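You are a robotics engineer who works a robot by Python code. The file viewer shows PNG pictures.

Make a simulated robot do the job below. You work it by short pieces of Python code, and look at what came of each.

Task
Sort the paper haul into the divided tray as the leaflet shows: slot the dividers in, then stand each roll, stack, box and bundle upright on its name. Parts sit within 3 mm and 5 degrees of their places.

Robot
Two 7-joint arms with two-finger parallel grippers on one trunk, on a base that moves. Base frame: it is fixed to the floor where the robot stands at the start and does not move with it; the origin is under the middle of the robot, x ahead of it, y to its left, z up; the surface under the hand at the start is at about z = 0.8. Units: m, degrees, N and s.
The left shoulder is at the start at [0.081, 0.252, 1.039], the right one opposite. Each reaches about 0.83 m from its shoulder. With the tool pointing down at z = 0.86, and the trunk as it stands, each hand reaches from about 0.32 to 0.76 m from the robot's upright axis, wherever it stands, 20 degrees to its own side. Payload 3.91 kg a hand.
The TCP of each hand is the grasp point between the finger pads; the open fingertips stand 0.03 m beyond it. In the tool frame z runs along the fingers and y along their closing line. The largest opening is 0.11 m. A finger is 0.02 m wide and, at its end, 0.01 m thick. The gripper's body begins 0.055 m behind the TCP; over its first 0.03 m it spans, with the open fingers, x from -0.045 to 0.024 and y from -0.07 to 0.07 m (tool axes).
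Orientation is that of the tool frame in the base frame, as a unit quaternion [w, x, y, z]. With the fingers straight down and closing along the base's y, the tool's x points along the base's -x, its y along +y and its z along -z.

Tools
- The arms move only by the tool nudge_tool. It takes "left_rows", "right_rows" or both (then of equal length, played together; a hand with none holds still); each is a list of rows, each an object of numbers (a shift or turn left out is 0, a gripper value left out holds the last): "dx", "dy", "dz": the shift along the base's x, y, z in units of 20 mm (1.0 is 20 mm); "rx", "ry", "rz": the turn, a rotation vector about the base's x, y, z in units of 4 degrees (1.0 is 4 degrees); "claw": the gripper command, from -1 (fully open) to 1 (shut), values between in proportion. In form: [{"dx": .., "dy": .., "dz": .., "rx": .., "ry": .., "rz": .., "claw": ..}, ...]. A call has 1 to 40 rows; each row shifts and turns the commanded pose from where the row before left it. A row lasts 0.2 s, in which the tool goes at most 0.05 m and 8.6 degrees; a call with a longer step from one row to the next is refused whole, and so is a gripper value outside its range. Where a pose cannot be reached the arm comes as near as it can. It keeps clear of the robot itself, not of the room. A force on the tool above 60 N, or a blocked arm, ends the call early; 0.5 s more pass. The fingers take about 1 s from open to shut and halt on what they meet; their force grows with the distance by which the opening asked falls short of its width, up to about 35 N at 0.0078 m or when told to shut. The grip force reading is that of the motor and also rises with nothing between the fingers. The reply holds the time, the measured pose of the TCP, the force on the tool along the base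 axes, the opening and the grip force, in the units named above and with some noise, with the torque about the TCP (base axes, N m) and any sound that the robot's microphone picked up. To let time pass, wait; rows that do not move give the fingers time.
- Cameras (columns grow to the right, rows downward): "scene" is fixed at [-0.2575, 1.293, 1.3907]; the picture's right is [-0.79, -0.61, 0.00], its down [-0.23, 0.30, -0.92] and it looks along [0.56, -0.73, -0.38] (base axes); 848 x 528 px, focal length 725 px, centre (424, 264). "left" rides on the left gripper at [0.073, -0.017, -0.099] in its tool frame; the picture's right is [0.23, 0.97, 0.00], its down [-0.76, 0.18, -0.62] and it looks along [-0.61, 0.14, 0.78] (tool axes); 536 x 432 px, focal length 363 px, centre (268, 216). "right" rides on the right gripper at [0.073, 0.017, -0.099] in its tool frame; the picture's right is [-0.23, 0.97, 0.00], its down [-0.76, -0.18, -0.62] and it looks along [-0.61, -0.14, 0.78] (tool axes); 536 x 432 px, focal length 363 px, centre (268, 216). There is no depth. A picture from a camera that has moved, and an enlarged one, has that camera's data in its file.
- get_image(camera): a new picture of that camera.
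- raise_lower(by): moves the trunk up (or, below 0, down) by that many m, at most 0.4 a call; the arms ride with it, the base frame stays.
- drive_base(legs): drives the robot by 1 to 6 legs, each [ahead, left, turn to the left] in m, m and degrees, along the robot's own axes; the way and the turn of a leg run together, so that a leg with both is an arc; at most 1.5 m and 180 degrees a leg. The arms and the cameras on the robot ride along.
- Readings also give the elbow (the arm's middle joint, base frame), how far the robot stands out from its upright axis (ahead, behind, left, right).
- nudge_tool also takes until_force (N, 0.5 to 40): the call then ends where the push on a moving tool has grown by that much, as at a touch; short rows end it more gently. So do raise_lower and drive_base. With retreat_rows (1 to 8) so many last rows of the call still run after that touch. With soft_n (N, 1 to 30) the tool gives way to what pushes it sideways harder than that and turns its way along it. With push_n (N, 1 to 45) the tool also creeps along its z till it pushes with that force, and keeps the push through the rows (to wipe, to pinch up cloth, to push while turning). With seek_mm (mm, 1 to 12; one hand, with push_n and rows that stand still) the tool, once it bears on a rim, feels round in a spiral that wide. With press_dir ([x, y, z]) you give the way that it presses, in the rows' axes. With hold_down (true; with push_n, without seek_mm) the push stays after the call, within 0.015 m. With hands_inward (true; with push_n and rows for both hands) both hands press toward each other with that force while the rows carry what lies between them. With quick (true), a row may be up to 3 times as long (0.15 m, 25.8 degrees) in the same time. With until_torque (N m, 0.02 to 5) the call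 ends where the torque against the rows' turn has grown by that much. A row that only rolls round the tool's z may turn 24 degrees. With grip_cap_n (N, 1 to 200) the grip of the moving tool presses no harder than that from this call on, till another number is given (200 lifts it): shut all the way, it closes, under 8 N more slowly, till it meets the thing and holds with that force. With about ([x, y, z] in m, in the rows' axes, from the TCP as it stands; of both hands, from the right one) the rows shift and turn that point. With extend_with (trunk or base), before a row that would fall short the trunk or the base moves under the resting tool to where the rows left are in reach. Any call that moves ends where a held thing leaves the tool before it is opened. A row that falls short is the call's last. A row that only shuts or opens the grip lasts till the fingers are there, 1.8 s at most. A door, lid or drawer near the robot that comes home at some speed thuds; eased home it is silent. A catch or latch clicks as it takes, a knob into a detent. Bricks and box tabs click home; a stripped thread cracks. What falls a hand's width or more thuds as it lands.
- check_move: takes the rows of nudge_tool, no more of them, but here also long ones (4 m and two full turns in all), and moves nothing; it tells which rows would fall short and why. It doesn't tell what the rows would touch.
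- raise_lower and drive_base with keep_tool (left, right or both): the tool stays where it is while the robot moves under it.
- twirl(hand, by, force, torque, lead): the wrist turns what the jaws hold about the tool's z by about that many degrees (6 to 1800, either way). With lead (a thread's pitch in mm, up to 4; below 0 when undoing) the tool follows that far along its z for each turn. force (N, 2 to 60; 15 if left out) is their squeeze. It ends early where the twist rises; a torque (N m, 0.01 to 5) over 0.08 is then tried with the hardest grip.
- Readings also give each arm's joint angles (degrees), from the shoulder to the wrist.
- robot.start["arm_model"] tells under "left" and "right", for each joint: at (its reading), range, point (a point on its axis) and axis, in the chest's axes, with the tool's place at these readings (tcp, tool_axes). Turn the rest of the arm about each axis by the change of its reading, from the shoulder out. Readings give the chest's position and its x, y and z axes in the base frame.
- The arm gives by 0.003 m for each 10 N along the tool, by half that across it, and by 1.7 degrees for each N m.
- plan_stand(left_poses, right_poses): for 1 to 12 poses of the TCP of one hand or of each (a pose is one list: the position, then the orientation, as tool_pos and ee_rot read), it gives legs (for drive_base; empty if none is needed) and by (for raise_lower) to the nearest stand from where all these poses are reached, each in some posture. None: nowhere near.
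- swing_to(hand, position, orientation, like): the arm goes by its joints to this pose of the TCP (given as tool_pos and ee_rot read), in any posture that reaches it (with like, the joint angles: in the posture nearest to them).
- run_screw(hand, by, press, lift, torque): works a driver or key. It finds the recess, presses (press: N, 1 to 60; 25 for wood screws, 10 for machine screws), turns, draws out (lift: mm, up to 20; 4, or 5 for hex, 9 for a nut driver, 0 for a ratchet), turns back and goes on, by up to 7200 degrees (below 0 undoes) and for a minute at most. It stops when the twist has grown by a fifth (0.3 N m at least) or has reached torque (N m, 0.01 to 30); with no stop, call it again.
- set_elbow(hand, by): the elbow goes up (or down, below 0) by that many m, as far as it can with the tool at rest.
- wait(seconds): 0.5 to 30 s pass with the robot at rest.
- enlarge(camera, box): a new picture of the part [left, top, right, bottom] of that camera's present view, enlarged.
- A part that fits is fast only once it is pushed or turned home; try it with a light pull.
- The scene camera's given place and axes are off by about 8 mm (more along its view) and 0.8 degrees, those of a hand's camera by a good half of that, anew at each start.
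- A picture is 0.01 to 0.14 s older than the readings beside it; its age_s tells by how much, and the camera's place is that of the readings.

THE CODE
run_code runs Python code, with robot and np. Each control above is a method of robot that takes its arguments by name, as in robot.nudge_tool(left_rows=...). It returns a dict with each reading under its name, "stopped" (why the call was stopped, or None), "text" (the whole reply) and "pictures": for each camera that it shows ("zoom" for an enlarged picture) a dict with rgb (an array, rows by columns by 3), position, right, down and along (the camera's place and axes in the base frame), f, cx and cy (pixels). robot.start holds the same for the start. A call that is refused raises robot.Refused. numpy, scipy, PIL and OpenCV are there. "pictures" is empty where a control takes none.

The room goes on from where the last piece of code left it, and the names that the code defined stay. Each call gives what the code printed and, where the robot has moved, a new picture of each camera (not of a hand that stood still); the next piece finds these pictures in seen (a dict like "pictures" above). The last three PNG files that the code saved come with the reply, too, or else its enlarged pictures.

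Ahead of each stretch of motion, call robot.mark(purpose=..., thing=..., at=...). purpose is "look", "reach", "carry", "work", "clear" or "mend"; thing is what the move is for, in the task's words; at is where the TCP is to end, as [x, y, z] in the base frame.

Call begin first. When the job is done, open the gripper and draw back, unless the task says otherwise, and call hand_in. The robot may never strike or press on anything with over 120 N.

Request:
begin()

```text
The code runs in /workdir/runs/start0.
t: 0.0
left_tool_pos: [0.4177, 0.4429, 1.156]
left_ee_rot: [0.0, -0.001, 1.0, 0.0]
left_wrist_force: [0.0, 0.2, -0.4]
left_torque: [0.0, 0.0, -0.02]
left_width: 0.1099
left_grasp_force: 0.1
left_joint angles: [26.3, 127.1, 28.8, 90.3, 128.5, -105.5, 17.8]
left_elbow: [0.1353, 0.512, 1.2438]
right_tool_pos: [0.4586, -0.0165, 1.0633]
right_ee_rot: [0.0, 0.0, 1.0, 0.0]
right_wrist_force: [0.9, -0.5, -0.2]
right_torque: [0.06, -0.03, 0.01]
right_width: 0.1099
right_grasp_force: 0.1
right_joint angles: [135.1, 10.7, -66.4, 90.3, -77.4, 115.2, -95.2]
right_elbow: [0.4008, -0.2923, 1.1168]
trunk travel left (down, up): [-0.3, 0.214]
robot x, y, heading: [0.0018, -0.0038, 0.2]
stands out: [0.508, 0.316, 0.585, 0.357]
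chest position: [0.0635, -0.0006, 1.0497]
chest axes: [[0.8328, 0.0, -0.5536], [0.0, 1.0, 0.0], [0.5536, 0.0, 0.8328]]
at 0 s; pictures: scene, right, left
```

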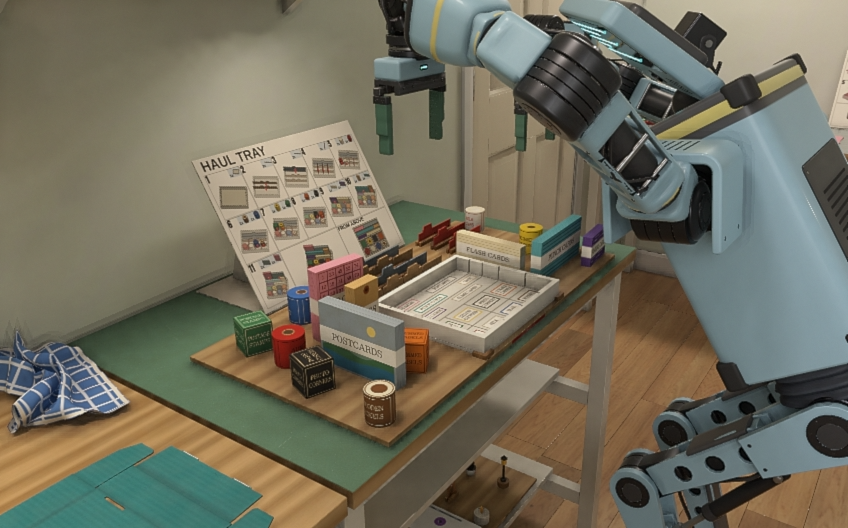

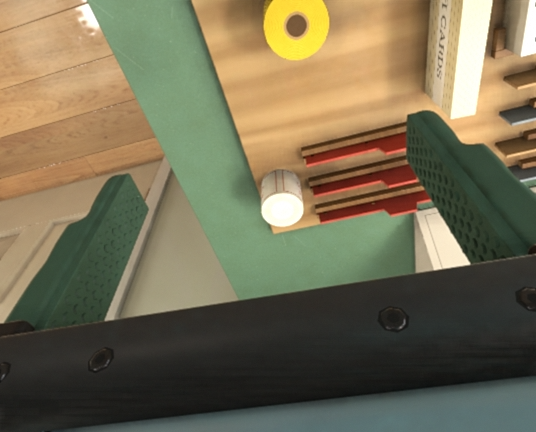

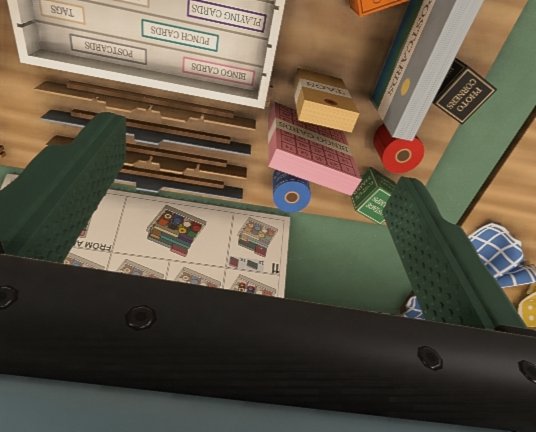

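```python
from PIL import Image
import cv2
def save(rgb,name): Image.fromarray(rgb).save(name)
def zoom(cam,box,name):
    r=robot.enlarge(camera=cam,box=box)
    p=r['pictures']['zoom']; save(p['rgb'],name); print(name,p['rgb'].shape,p['f'],p['cx'],p['cy']); return p
z1=zoom('scene',[185,110,415,320],'z1.png')
z2=zoom('scene',[370,230,570,370],'z2.png')
z3=zoom('scene',[400,190,620,290],'z3.png')
print(robot.start.keys())
print(robot.start['arm_model'])
for k,p in robot.start['pictures'].items(): print(k,{a:b for a,b in p.items() if a!='rgb'})
```

```text
z1.png (528, 848, 3) 1823.7 735.8 387.2
z2.png (528, 848, 3) 2735.5 250.5 128.2
z3.png (528, 848, 3) 2795.8 92.5 356.5
dict_keys(['stopped', 'text', 't', 'left_tool_pos', 'left_ee_rot', 'left_wrist_force', 'left_torque', 'left_width', 'left_grasp_force', 'left_joint angles', 'left_elbow', 'right_tool_pos', 'right_ee_rot', 'right_wrist_force', 'right_torque', 'right_width', 'right_grasp_force', 'right_joint angles', 'right_elbow', 'trunk travel left (down, up)', 'robot x, y, heading', 'stands out', 'chest position', 'chest axes', 'pictures', 'arm_model'])
{'left': {'at': [26.35, 127.14, 28.77, 90.25, 128.5, -105.46, 17.82], 'range': [[-66.0, 170.0], [-23.0, 147.0], [-147.0, 147.0], [2.0, 144.0], [-164.0, 164.0], [-115.0, 115.0], [-172.0, 172.0]], 'point': [[0.02, 0.182, 0.0], [0.02, 0.252, 0.0], [-0.0067, 0.3316, 0.054], [-0.0507, 0.5086, 0.202], [0.0019, 0.5036, 0.2902], [0.1307, 0.4421, 0.4428], [0.1612, 0.4421, 0.397]], 'axis': [[0.0, -1.0, 0.0], [0.8961, 0.0, 0.4438], [0.2679, -0.7972, -0.541], [0.7414, 0.5292, -0.4127], [-0.6164, 0.294, -0.7304], [-0.254, -0.9523, -0.169], [-0.5541, 0.0, 0.8325]], 'slides': [False, False, False, False, False, False, False], 'tcp': [0.236, 0.4421, 0.2846], 'tool_axes': [[-0.8325, -0.0009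, -0.5541], [-0.0008, 1.0, -0.0006], [0.5541, 0.0, -0.8325]]}, 'right': {'at': [135.09, 10.72, -66.39, 90.34, -77.39, 115.16, -95.17], 'range': [[-66.0, 170.0], [-23.0, 147.0], [-147.0, 147.0], [2.0, 144.0], [-164.0, 164.0], [-115.0, 115.0], [-172.0, 172.0]], 'point': [[0.02, -0.182, 0.0], [0.02, -0.252, 0.0], [0.0893, -0.2706, 0.0695], [0.2459, -0.2869, 0.2437], [0.2503, -0.2037, 0.3039], [0.2153, -0.0154, 0.3873], [0.2458, -0.0154, 0.3415]], 'axis': [[0.0, -1.0, 0.0], [0.7082, 0.0, -0.706], [0.6937, -0.1859, 0.6959], [-0.7015, -0.3936, 0.5941], [-0.1675, 0.9014, 0.3994], [-0.8291, 0.0904, -0.5517], [0.554, 0.0001, -0.8325]], 'slides': [False, False, False, False, False, False, False], 'tcp': [0.3205, -0.0154, 0.2291], 'tool_axes': [[-0.8325, 0.0003, -0.554], [0.0002, 1.0, 0.0002], [0.554, 0.0001, -0.8325]]}}
scene {'position': array([-0.2575,  1.293 ,  1.3907]), 'right': array([-0.7938, -0.6081,  0.    ]), 'down': array([-0.2318,  0.3025, -0.9245]), 'along': array([ 0.5622, -0.7339, -0.3811]), 'f': 725.3, 'cx': 424.0, 'cy': 264.0, 'age_s': 0.07}
right {'position': array([0.3832, 0.0026, 1.1629]), 'right': array([ 2.291e-01,  9.734e-01, -3.000e-04]), 'down': array([ 0.7611, -0.1789,  0.6235]), 'along': array([ 0.6069, -0.143 , -0.7819]), 'f': 362.6, 'cx': 268.0, 'cy': 216.0, 'age_s': 0.027}
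left {'position': array([0.3447, 0.4266, 1.2551]), 'right': array([-2.276e-01,  9.737e-01,  7.000e-04]), 'down': array([0.7615, 0.1775, 0.6235]), 'along': array([ 0.6069,  0.1424, -0.7819]), 'f': 362.6, 'cx': 268.0, 'cy': 216.0, 'age_s': 0.019}
at 0 s; pictures: z1.png, z2.png, z3.png
```

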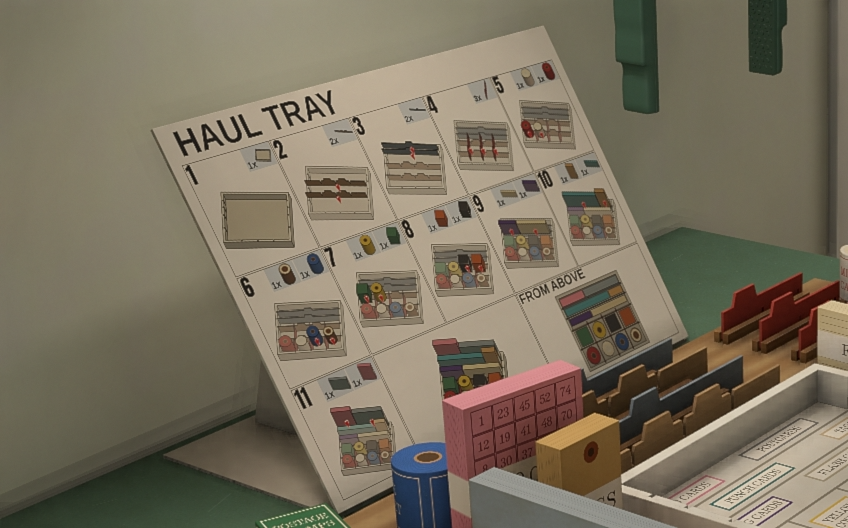

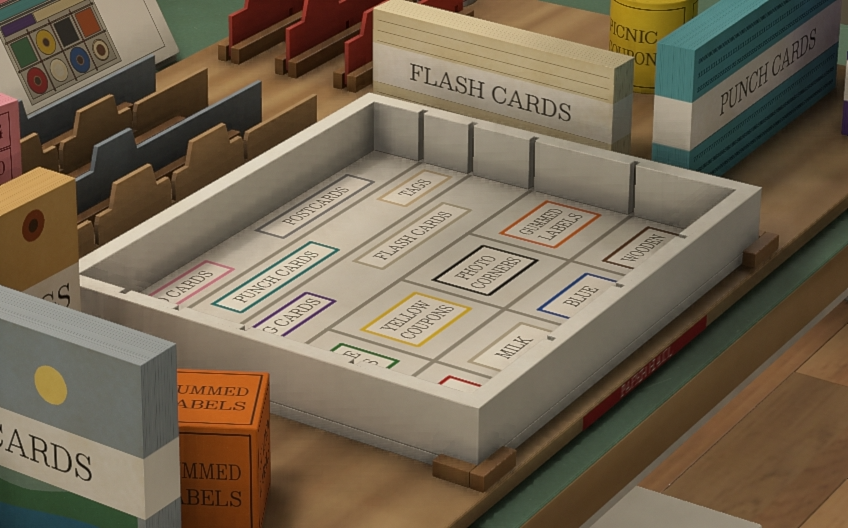

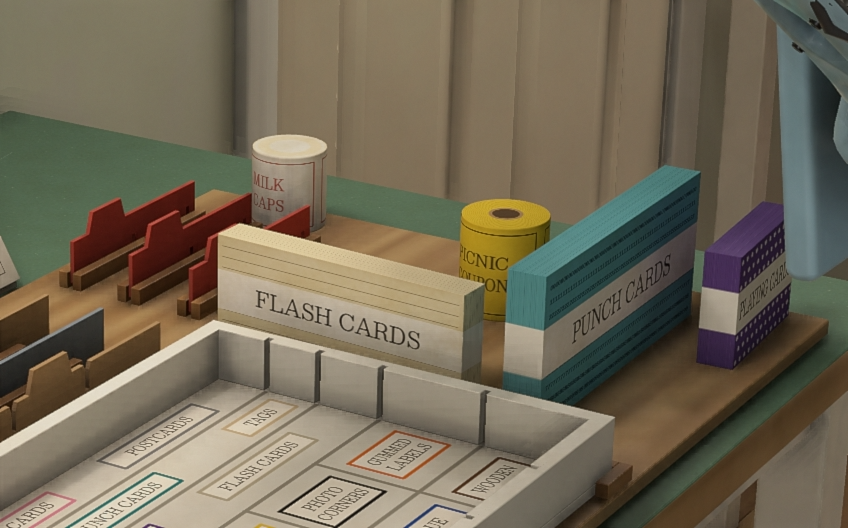

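```python
z1=zoom('scene',[195,150,300,220],'z1.png')
z2=zoom('scene',[275,125,380,195],'z2.png')
z3=zoom('scene',[215,195,335,270],'z3.png')
```

```text
z1.png (528, 848, 3) 5471.1 1755.3 859.9
z2.png (528, 848, 3) 5471.1 1151.9 1048.5
z3.png (528, 848, 3) 5106.4 1473.0 485.8
at 0 s; pictures: z1.png, z2.png, z3.png
```

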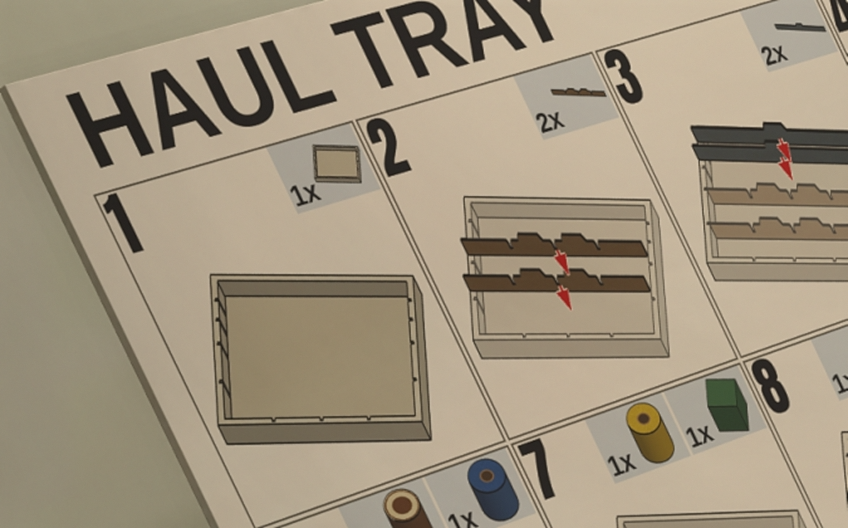

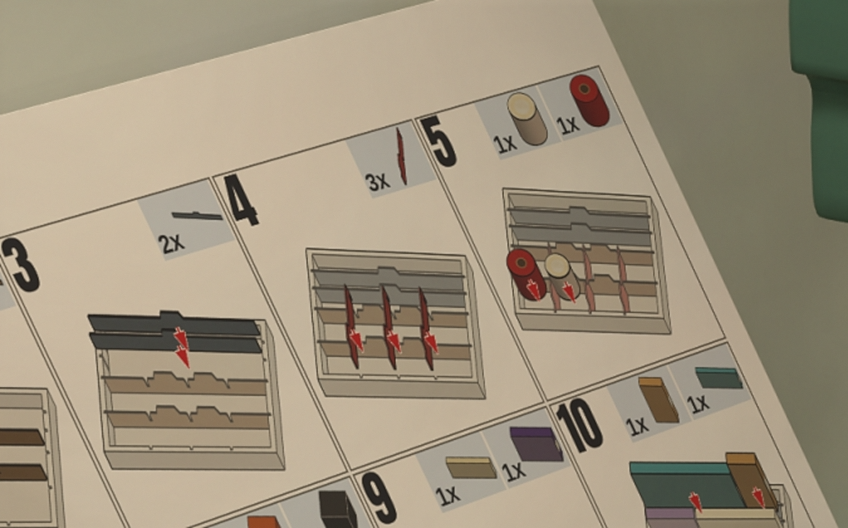

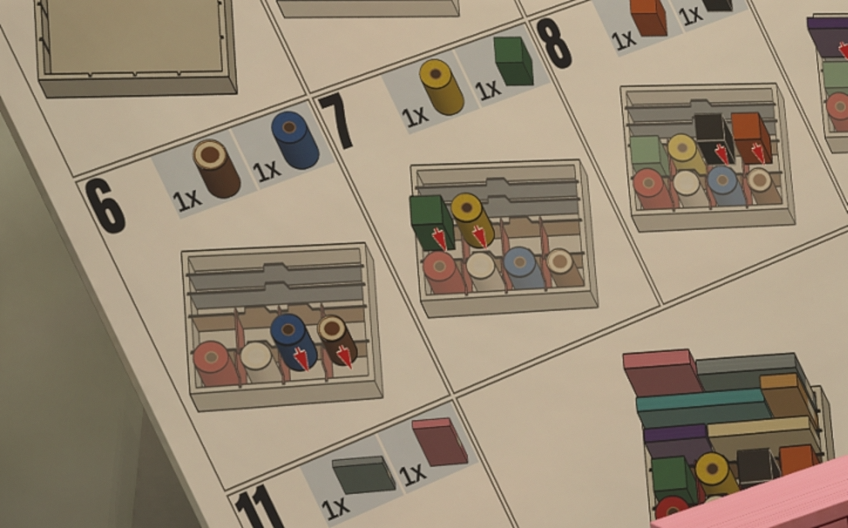

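```python
z1=zoom('scene',[295,170,400,235],'z1.png')
z2=zoom('scene',[300,205,420,280],'z2.png')
z3=zoom('scene',[340,210,480,300],'z3.png')
```

```text
z1.png (528, 848, 3) 5857.9 1041.8 760.7
z2.png (528, 848, 3) 5106.4 874.6 415.4
z3.png (528, 848, 3) 4255.3 506.1 316.8
at 0 s; pictures: z1.png, z2.png, z3.png
```

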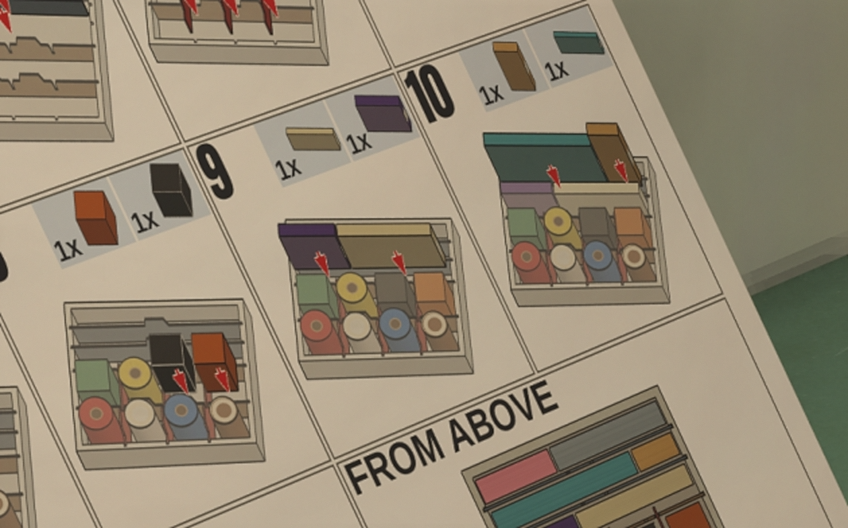

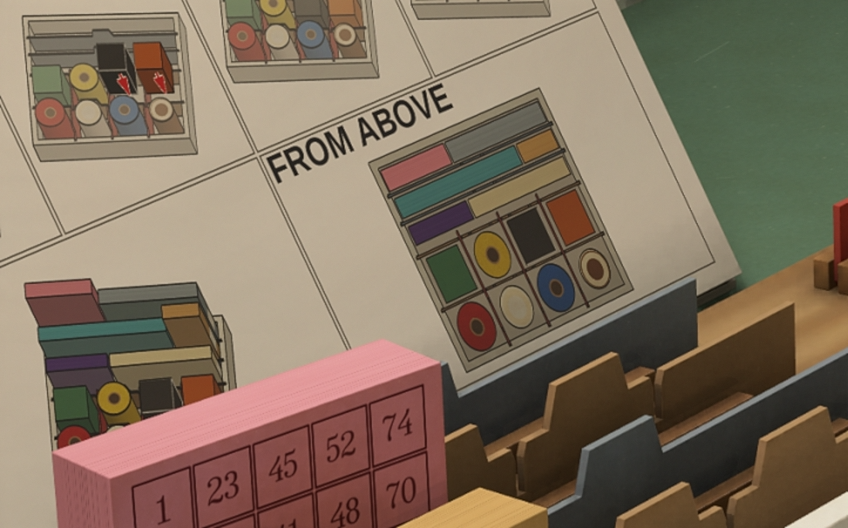

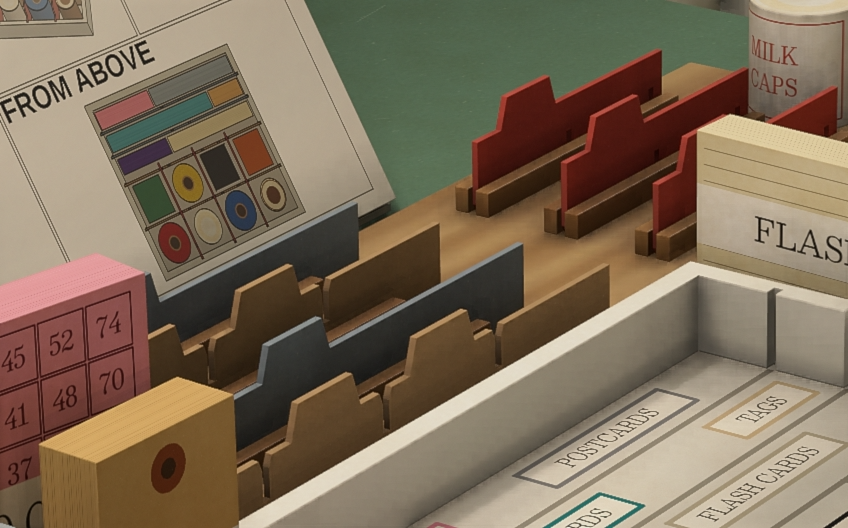

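```python
z1=zoom('scene',[210,245,470,440],'z1.png')
z2=zoom('left',[0,0,300,230],'z2.png')
z3=zoom('left',[60,190,300,300],'z3.png')
```

```text
z1.png (528, 848, 3) 1964.0 651.4 51.4
z2.png (432, 536, 3) 647.9 478.8 385.9
z3.png (432, 536, 3) 809.9 464.5 151.2
at 0 s; pictures: z1.png, z2.png, z3.png
```

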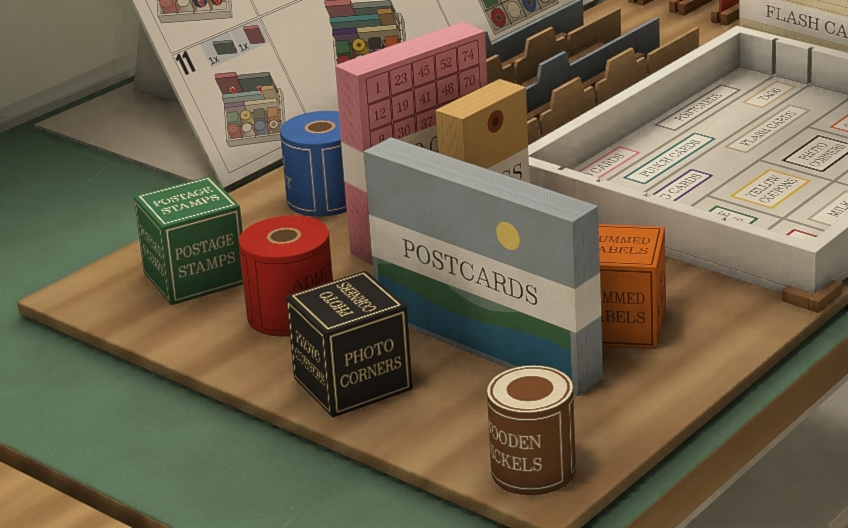

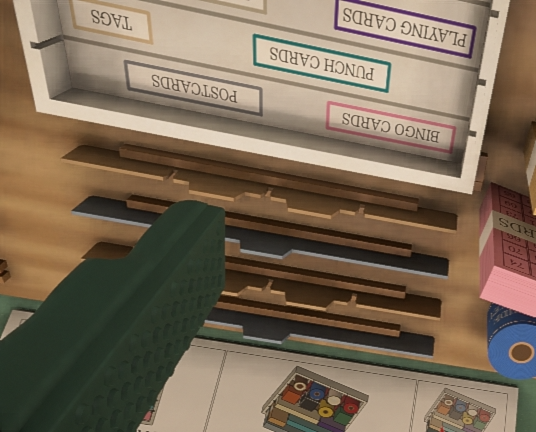

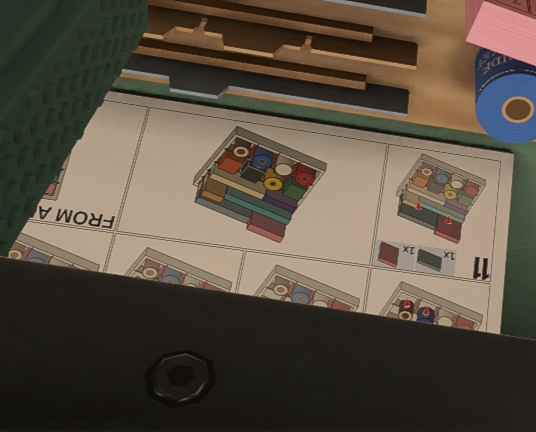

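```python
import time, pickle, os
from scipy.spatial.transform import Rotation as Rot
from scipy.optimize import least_squares
np.set_printoptions(precision=4,suppress=True,linewidth=160)
SZ={'scene':(848,528),'left':(536,432),'right':(536,432)}
def mosaic(cam,S=4,region=None):
    W,H=SZ[cam]; tw,th=W/S,H/S
    base=robot.get_image(camera=cam); p=base['pictures'][cam]
    out=cv2.resize(p['rgb'],(W*S,H*S),interpolation=cv2.INTER_CUBIC)
    for j in range(S):
        for i in range(S):
            b=[i*tw,j*th,(i+1)*tw,(j+1)*th]
            if region is not None and (b[2]<=region[0] or b[0]>=region[2] or b[3]<=region[1] or b[1]>=region[3]): continue
            z=robot.enlarge(camera=cam,box=[float(x) for x in b])['pictures']['zoom']
            if abs(z['cx']-(p['cx']-b[0])*S)>0.6 or abs(z['cy']-(p['cy']-b[1])*S)>0.6: print('odd',z['cx'],z['cy'],b)
            out[j*H:(j+1)*H,i*W:(i+1)*W]=z['rgb']
    q=dict(p); q['rgb']=out; q['f']=p['f']*S; q['cx']=p['cx']*S; q['cy']=p['cy']*S; q['cam']=cam; q['S']=S
    q['read']={k:v for k,v in base.items() if k not in('pictures',)}
    return q
t0=time.time()
V={}
V['s0']=mosaic('scene',4,[185,110,640,460]); print(time.time()-t0)
V['l0']=mosaic('left',4,[0,0,536,320]); V['r0']=mosaic('right',4,[134,0,536,320]); print(time.time()-t0)
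print(V['l0']['read'])
save(V['l0']['rgb'][:1300],'a.png'); save(V['r0']['rgb'][:1300,536:],'b.png')
```

```text
27.506067276000977
49.11452794075012
{'stopped': None, 'text': 'taken', 'taken': ''}
at 0 s; pictures: b.png
```

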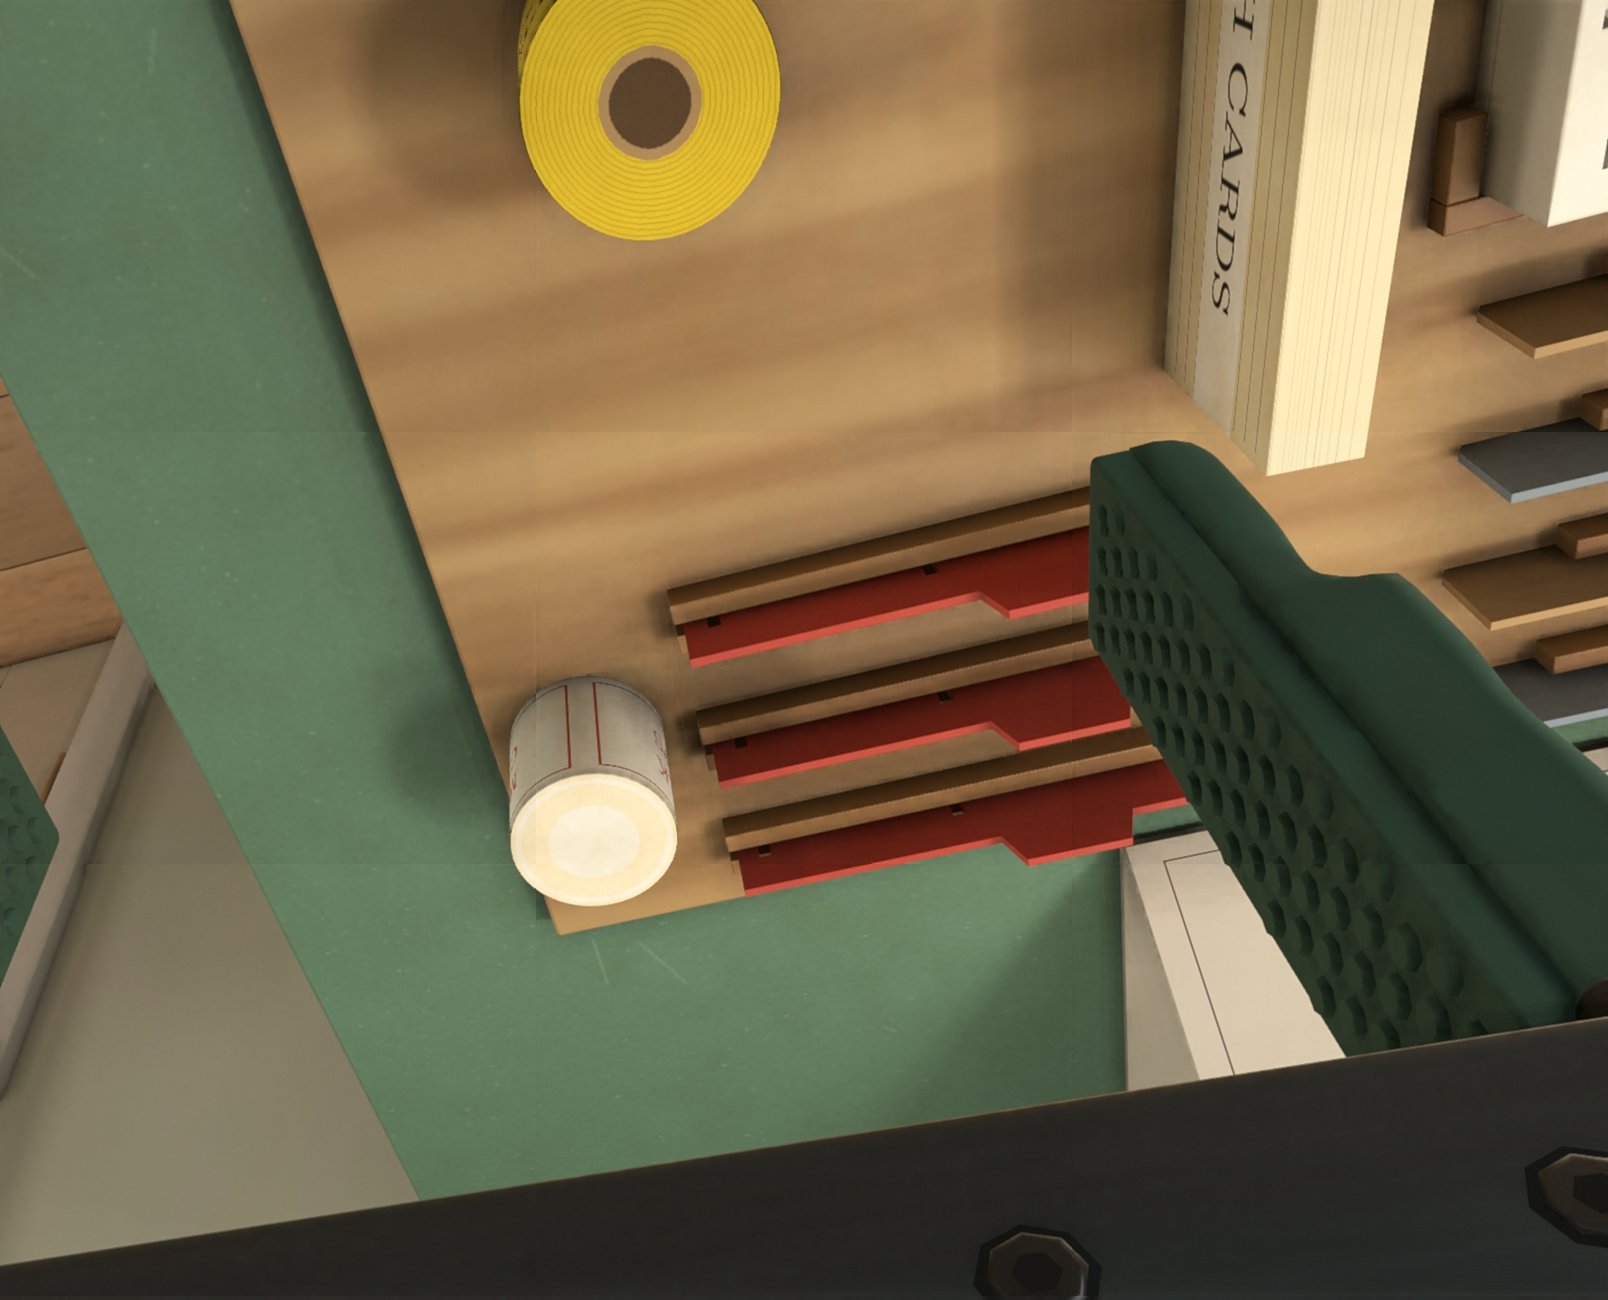

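View /workdir/runs/start0/a.png

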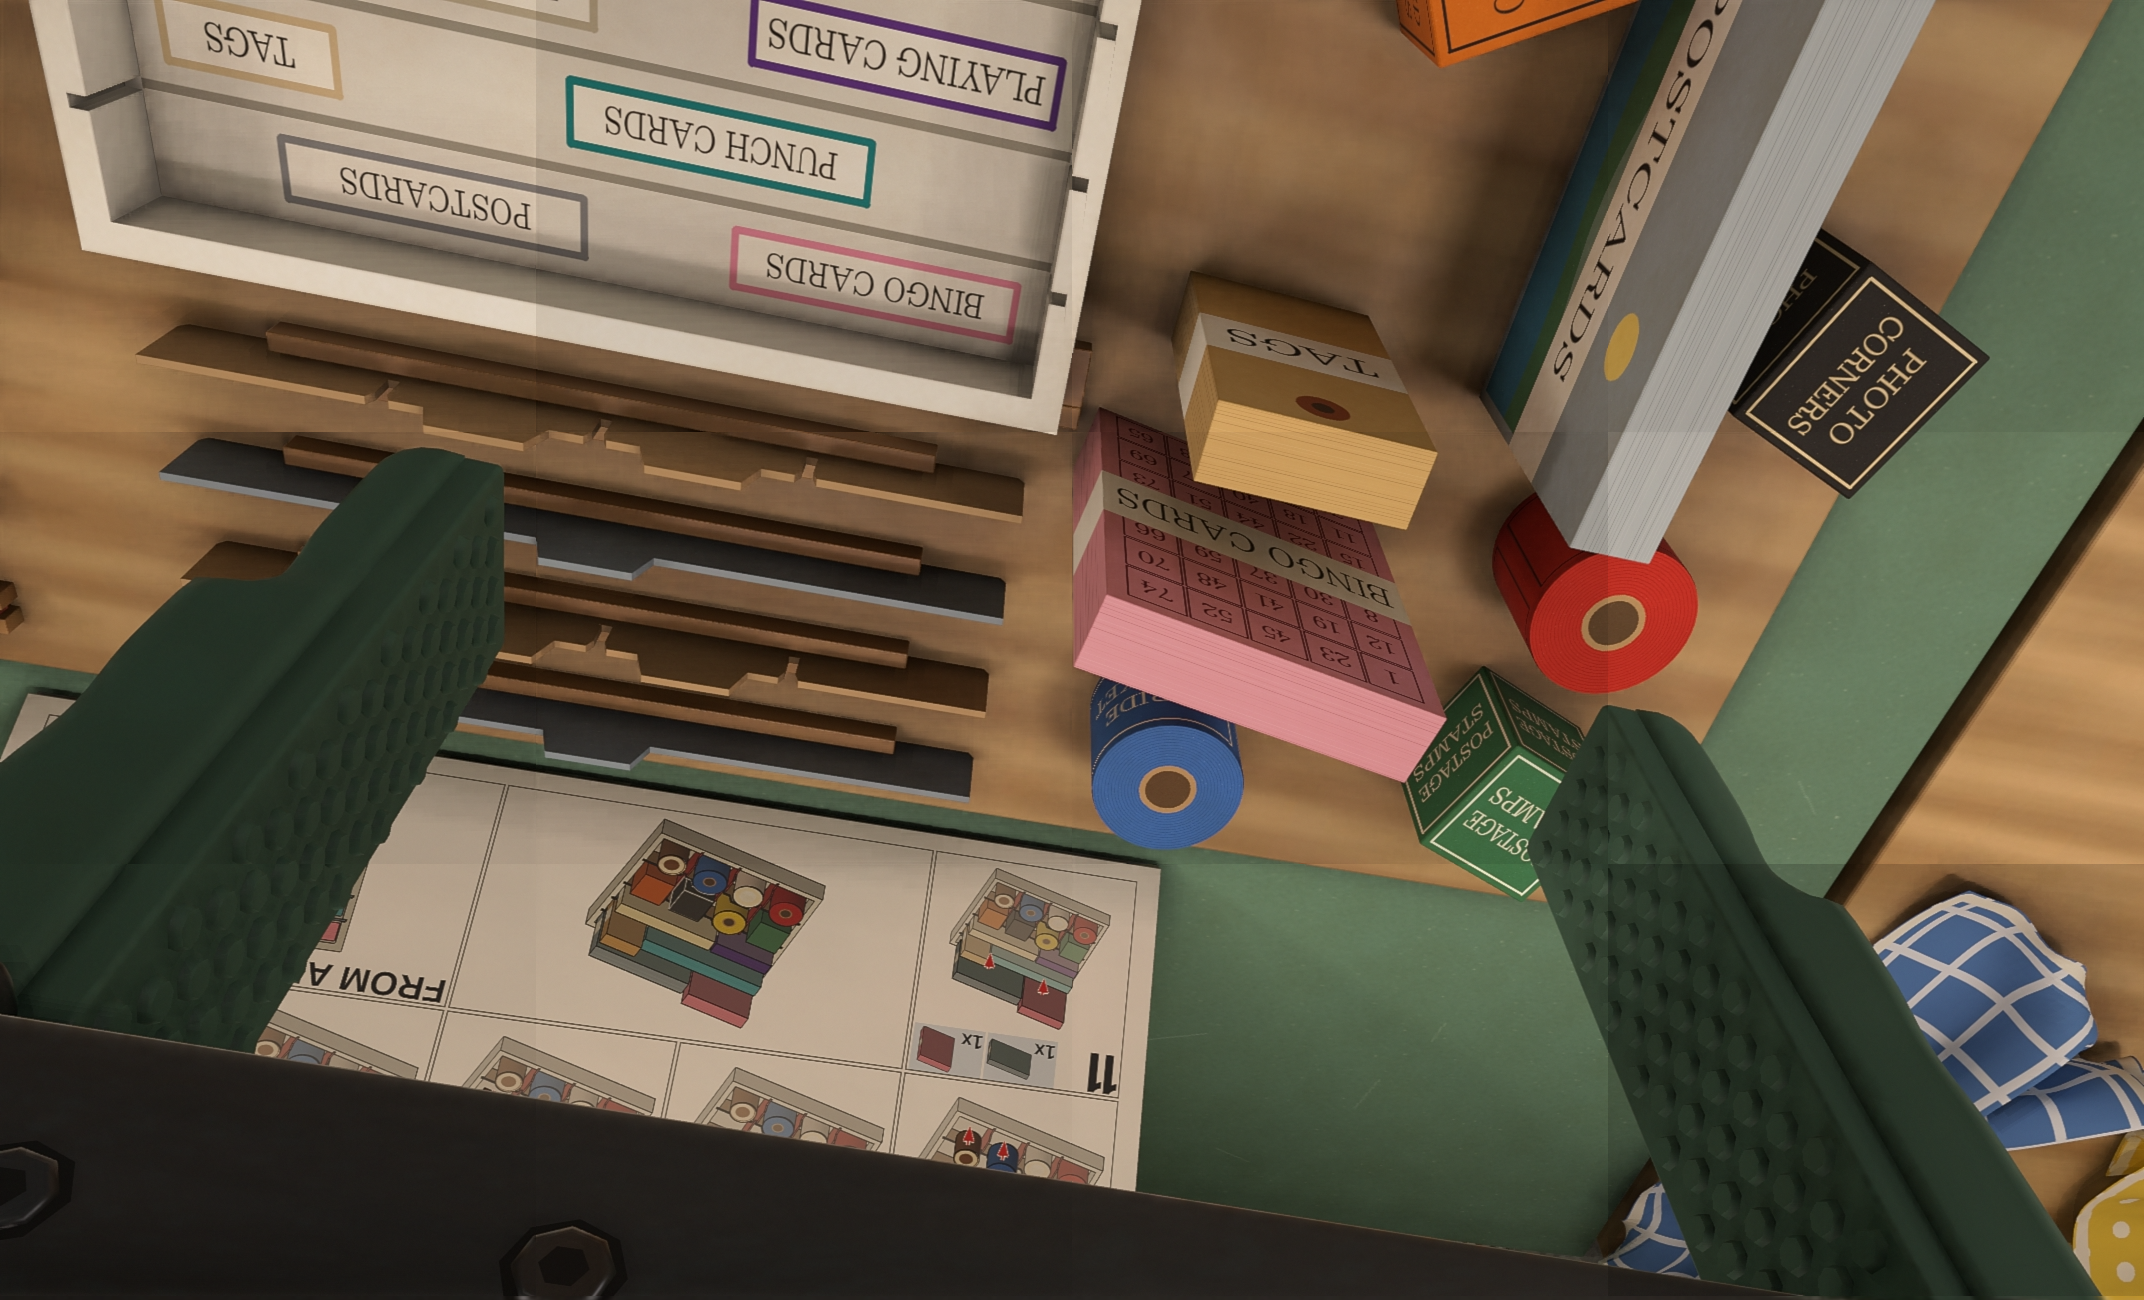

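```python
def proj(v,P):
    P=np.atleast_2d(P)-v['position']
    z=P@v['along']; return np.stack([v['cx']+v['f']*(P@v['right'])/z, v['cy']+v['f']*(P@v['down'])/z],-1)
def ray(v,uv):
    d=v['along']+v['right']*(uv[0]-v['cx'])/v['f']+v['down']*(uv[1]-v['cy'])/v['f']; return d/np.linalg.norm(d)
def onz(v,uv,z):
    d=ray(v,uv); return v['position']+d*(z-v['position'][2])/d[2]
def tri(obs):
    A=np.zeros((3,3));b=np.zeros(3)
    for v,uv in obs:
        d=ray(v,uv);M=np.eye(3)-np.outer(d,d);A+=M;b+=M@v['position']
    P=np.linalg.solve(A,b)
    return P,[float(np.linalg.norm(np.cross(P-v['position'],ray(v,uv)))*1000) for v,uv in obs]
def crop(v,box,name,scale=1,grid=100):
    x0,y0,x1,y1=[int(b) for b in box]
    im=np.ascontiguousarray(v['rgb'][y0:y1,x0:x1])
    if scale!=1: im=cv2.resize(im,None,fx=scale,fy=scale,interpolation=cv2.INTER_CUBIC)
    if grid:
        for x in range((x0//grid+1)*grid,x1,grid):
            X=int((x-x0)*scale); cv2.line(im,(X,0),(X,10),(0,255,255),1); cv2.putText(im,str(x),(X-15,24),0,0.45,(0,255,255),1)
        for y in range((y0//grid+1)*grid,y1,grid):
            Y=int((y-y0)*scale); cv2.line(im,(0,Y),(10,Y),(0,255,255),1); cv2.putText(im,str(y),(12,Y+4),0,0.45,(0,255,255),1)
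    save(im,name)
crop(V['s0'],[1400,800,2560,1500],'a.png',grid=0)
crop(V['s0'],[740,950,1900,1800],'b.png',grid=0)
```

```text
at 0 s; pictures: a.png, b.png
```

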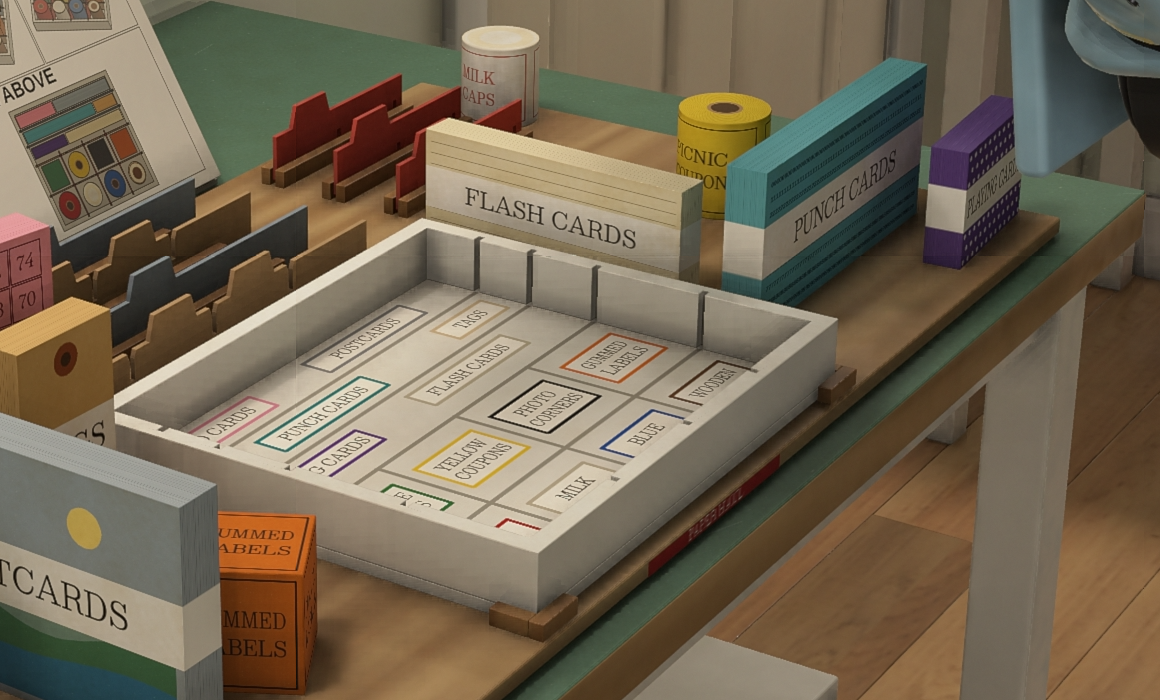

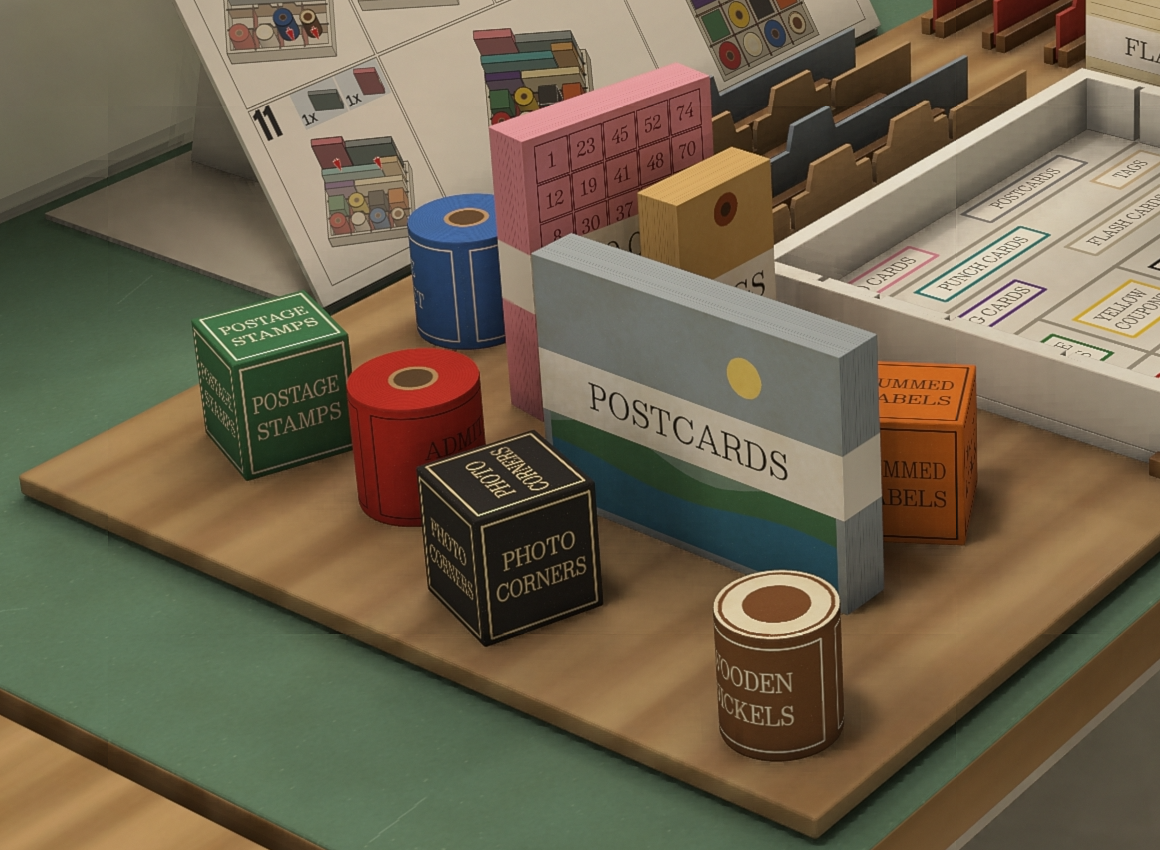

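```python
A=lambda x,y:(x+1400,y+800); B=lambda x,y:(x+740,y+950); Rr=lambda x,y:(x+536,y)
OBS={ # name: {view:uv}
 'trayFR':{'l0':(82,249),'s0':A(421,218),'r0':Rr(1549,225)},
 'trayFRi':{'l0':(111,222),'s0':A(427,228)},
 'trayFRf':{'l0':(161,197),'s0':A(427,279)},
 'pc1':{'l0':(277,134),'s0':A(428,313)},'pc2':{'l0':(588,196),'s0':A(321,374)},'pc3':{'l0':(588,260),'s0':A(299,366)},'pc4':{'l0':(283,200),'s0':A(405,305)},
 'pu1':{'l0':(566,75),'s0':A(391,385)},'pu2':{'l0':(877,140),'s0':A(277,452)},'pu3':{'l0':(871,208),'s0':A(254,443)},'pu4':{'l0':(567,143),'s0':A(367,376)},
 'tag1':{'l0':(1217,399),'s0':B(769,158)},'tag2':{'l0':(1437,453),'s0':B(677,206)},'tag3':{'l0':(1409,529),'s0':B(638,193)},'tag4':{'l0':(1195,479),'s0':B(731,147)},
 'bin1':{'l0':(1107,595),'s0':B(710,76)},'bin2':{'l0':(1447,718),'s0':B(522,142)},'bin3':{'l0':(1406,782),'s0':B(489,126)},'bin4':{'l0':(1075,666),'s0':B(677,63)},
 'post1':{'l0':(1570,548),'s0':B(570,233)},'post2':{'l0':(1649,564),'s0':B(531,253)},
 'red':{'l0':(1613,622),'s0':B(413,378)},'blue':{'l0':(1167,789),'s0':B(466,217)},
 'ph1':{'l0':(1873,265),'s0':B(594,481)},'ph2':{'l0':(1990,357),'s0':B(477,520)},'ph3':{'l0':(1850,498),'s0':B(417,467)},'ph4':{'l0':(1731,409),'s0':B(535,431)},
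 'br1R':{'l0':(136,354),'s0':A(366,220),'r0':Rr(1535,352)},'gr1R':{'l0':(161,474),'s0':A(307,206),'r0':Rr(1512,497)},'br2R':{'l0':(182,577),'s0':A(250,192),'r0':Rr(1492,626)},
 'yel':{'r0':Rr(650,102),'s0':A(725,107)},'milk':{'r0':Rr(594,839),'s0':A(500,38)},
 'fl1':{'r0':Rr(1269,475),'s0':A(449,118)},'fl2':{'r0':Rr(1365,457),'s0':A(426,127)},
 'rd1R':{'r0':Rr(692,664),'s0':A(520,100)},'rd2R':{'r0':Rr(721,786),'s0':A(459,87)},'rd3R':{'r0':Rr(746,893),'s0':A(401,74)},
 'gn':{'l0':(1523,902),'s0':B(192,323)},
}
CAL={'scene':np.zeros(6),'left':np.zeros(6),'right':np.zeros(6)}
def corr(v,c=None):
    if c is None: c=CAL[v['cam']]
    Rm=np.stack([v['right'],v['down'],v['along']],1)
    u,s,vt=np.linalg.svd(Rm); Rm=u@vt
    q=dict(v); q['position']=v['position']+Rm@c[:3]; R2=Rm@Rot.from_rotvec(c[3:]).as_matrix()
    q['right'],q['down'],q['along']=R2[:,0],R2[:,1],R2[:,2]; return q
names=list(OBS)
P0=np.array([tri([(V[k],uv) for k,uv in OBS[n].items()])[0] for n in names])
def res(x):
    c={'scene':x[0:6],'left':x[6:12],'right':x[12:18]}; P=x[18:].reshape(-1,3); r=[]
    vs={k:corr(V[k],c[V[k]['cam']]) for k in V}
    for n,p in zip(names,P):
        for k,uv in OBS[n].items(): r+=list((proj(vs[k],p)[0]-uv)/1.5)
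    r+=list(x[0:3]/[.005,.005,.01])+list(x[3:6]/.009)+list(x[6:9]/.003)+list(x[9:12]/.005)+list(x[12:15]/.003)+list(x[15:18]/.005)
    idx=lambda n:P[names.index(n)]
    for g in (['pc1','pc2','pc3','pc4','pu1','pu2','pu3','pu4','trayFRf'],['br1R','br2R','gr1R','rd1R','rd2R','rd3R'][:3],['rd1R','rd2R','rd3R'],['bin1','bin2','bin3','bin4'],['ph1','ph2','ph3','ph4'],['tag1','tag2','tag3','tag4']):
        zz=np.array([idx(n)[2] for n in g]); r+=list((zz-zz.mean())/0.0003)
    return np.array(r)
s=least_squares(res,np.r_[np.zeros(18),P0.ravel()],loss='soft_l1')
print(s.x[:18].reshape(3,6),np.sqrt(np.mean(s.fun**2)))
CAL={'scene':s.x[0:6],'left':s.x[6:12],'right':s.x[12:18]}
for n,p in zip(names,s.x[18:].reshape(-1,3)): print(n,p)
```

```text
[[-0.0006  0.0036  0.0021 -0.0041 -0.0032  0.0154]
 [-0.0002 -0.0009 -0.0009  0.0031 -0.0047 -0.0027]
 [ 0.0004  0.0015 -0.0001 -0.0007  0.0003  0.0007]] 0.7671403821012661
trayFR [0.5152 0.1889 0.8449]
trayFRi [0.5064 0.1973 0.8443]
trayFRf [0.5069 0.1968 0.8165]
pc1 [0.4823 0.2306 0.8165]
pc2 [0.4793 0.315  0.8165]
pc3 [0.4968 0.3154 0.8165]
pc4 [0.4997 0.2304 0.8165]
pu1 [0.4492 0.3083 0.8165]
pu2 [0.4463 0.3926 0.8166]
pu3 [0.4638 0.3933 0.8166]
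pu4 [0.4662 0.3088 0.8165]
tag1 [0.4604 0.4871 0.9162]
tag2 [0.4608 0.5429 0.9162]
tag3 [0.481  0.5435 0.9163]
tag4 [0.4808 0.4876 0.9162]
bin1 [0.5062 0.4712 0.9364]
bin2 [0.5205 0.5657 0.9363]
bin3 [0.542  0.5627 0.9364]
bin4 [0.5274 0.4682 0.9364]
post1 [0.4768 0.5855 0.916 ]
post2 [0.4763 0.607  0.9161]
red [0.518  0.6345 0.8617]
blue [0.6094 0.5186 0.8619]
ph1 [0.4057 0.6521 0.8624]
ph2 [0.4199 0.6961 0.8625]
ph3 [0.465  0.682  0.8624]
ph4 [0.4493 0.6362 0.8622]
br1R [0.5457 0.1947 0.8385]
gr1R [0.582  0.1961 0.8384]
br2R [0.6178 0.1973 0.8384]
yel [0.4452 0.0103 0.8655]
milk [ 0.6174 -0.0361  0.8583]
fl1 [0.5436 0.1245 0.8731]
fl2 [0.544  0.1437 0.8734]
rd1R [ 0.5823 -0.0023  0.8382]
rd2R [ 0.6225 -0.0009  0.8382]
rd3R [0.6621 0.0004 0.8383]
gn [0.6272 0.6536 0.8616]
at 0 s; pictures: none, as the robot has not moved
```

```python
for i in range(4):
    for c in('left','right'):
        p=robot.get_image(camera=c)['pictures'][c]; print(c,p['position'],p['right'],p['along'])
s0=corr(V['s0']); l0=corr(V['l0']); r0=corr(V['r0'])
for n,uv,z in [('NL',A(538,553),.8445),('NR',A(837,319),.8445),('flN1',A(701,181),.8732),('flN2',A(681,189),.8732),('board1',B(19,480),.8135),('board2',B(815,822),.8135),('board3',A(1059,218),.8135),('wood',B(777,603),.862),
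  ('or1',B(976,364),.862),('or2',B(964,428),.862),('postN1',B(878,334),.916),('postN2',B(839,358),.916),('pun',A(765,171),.896),('pun',A(724,165),.896),('pun',A(927,64),.896),('pun',A(889,57),.896),
  ('pl_b',A(960,268),.8135),('pl_b',A(923,264),.8135),('pl_b',A(1019,213),.8135),('orb',B(964,545),.8135),('phb',B(486,646),.8135),('gnb',B(247,480),.8135),('postb',B(847,614),.8135)]:
    print(n,onz(s0,uv,z))
print('leaflet',tri([(l0,(1161,868)),(s0,B(322,306))]))
print(tri([(r0,Rr(1125,848)),(s0,A(218,177))]))
zoom('left',[0,5,50,45],'a.png'); zoom('scene',[455,250,540,295],'b.png'); zoom('left',[235,30,295,85],'c.png')
```

```text
left [0.3447 0.4266 1.2551] [-0.2276  0.9737  0.0007] [ 0.6069  0.1424 -0.7819]
right [0.3832 0.0026 1.1629] [ 0.2291  0.9734 -0.0003] [ 0.6069 -0.143  -0.7819]
left [0.3447 0.4266 1.2551] [-0.2276  0.9737  0.0007] [ 0.6069  0.1424 -0.7819]
right [0.3832 0.0026 1.1629] [ 0.2291  0.9734 -0.0003] [ 0.6069 -0.143  -0.7819]
left [0.3447 0.4266 1.2551] [-0.2276  0.9737  0.0007] [ 0.6069  0.1424 -0.7819]
right [0.3832 0.0026 1.1629] [ 0.2291  0.9734 -0.0003] [ 0.6069 -0.143  -0.7819]
left [0.3447 0.4266 1.2551] [-0.2276  0.9737  0.0007] [ 0.6069  0.1424 -0.7819]
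right [0.3832 0.0026 1.1629] [ 0.2291  0.9734 -0.0003] [ 0.6069 -0.143  -0.7819]
NL [0.2787 0.4482 0.8445]
NR [0.2892 0.1806 0.8445]
flN1 [0.3914 0.129  0.8732]
flN2 [0.3939 0.1439 0.8732]
board1 [0.6533 0.7249 0.8135]
board2 [0.2563 0.7089 0.8135]
board3 [ 0.287  -0.0667  0.8135]
wood [0.2997 0.6741 0.862 ]
or1 [0.3482 0.499  0.862 ]
or2 [0.3213 0.5422 0.862 ]
postN1 [0.328  0.5827 0.916 ]
postN2 [0.3276 0.605  0.916 ]
pun [0.3447 0.1523 0.896 ]
pun [0.3643 0.1564 0.896 ]
pun [ 0.3513 -0.0315  0.896 ]
pun [ 0.3724 -0.0305  0.896 ]
pl_b [0.2997 0.0247 0.8135]
pl_b [0.3172 0.0306 0.8135]
pl_b [ 0.3069 -0.0613  0.8135]
orb [0.3202 0.5449 0.8135]
phb [0.417  0.6993 0.8135]
gnb [0.5794 0.6717 0.8135]
postb [0.3258 0.6076 0.8135]
leaflet (array([0.6858, 0.5401, 0.8052]), [0.5746527633997702, 0.5746527633997722])
(array([0.7023, 0.1195, 0.803 ]), [0.680413488889418, 0.6804134888893582])
a.png (432, 536, 3) 3887.6 2873.0 2263.5
b.png (528, 848, 3) 7236.3 -309.3 179.2
c.png (432, 536, 3) 2848.4 291.6 1460.9
at 0 s; pictures: a.png, b.png, c.png
```

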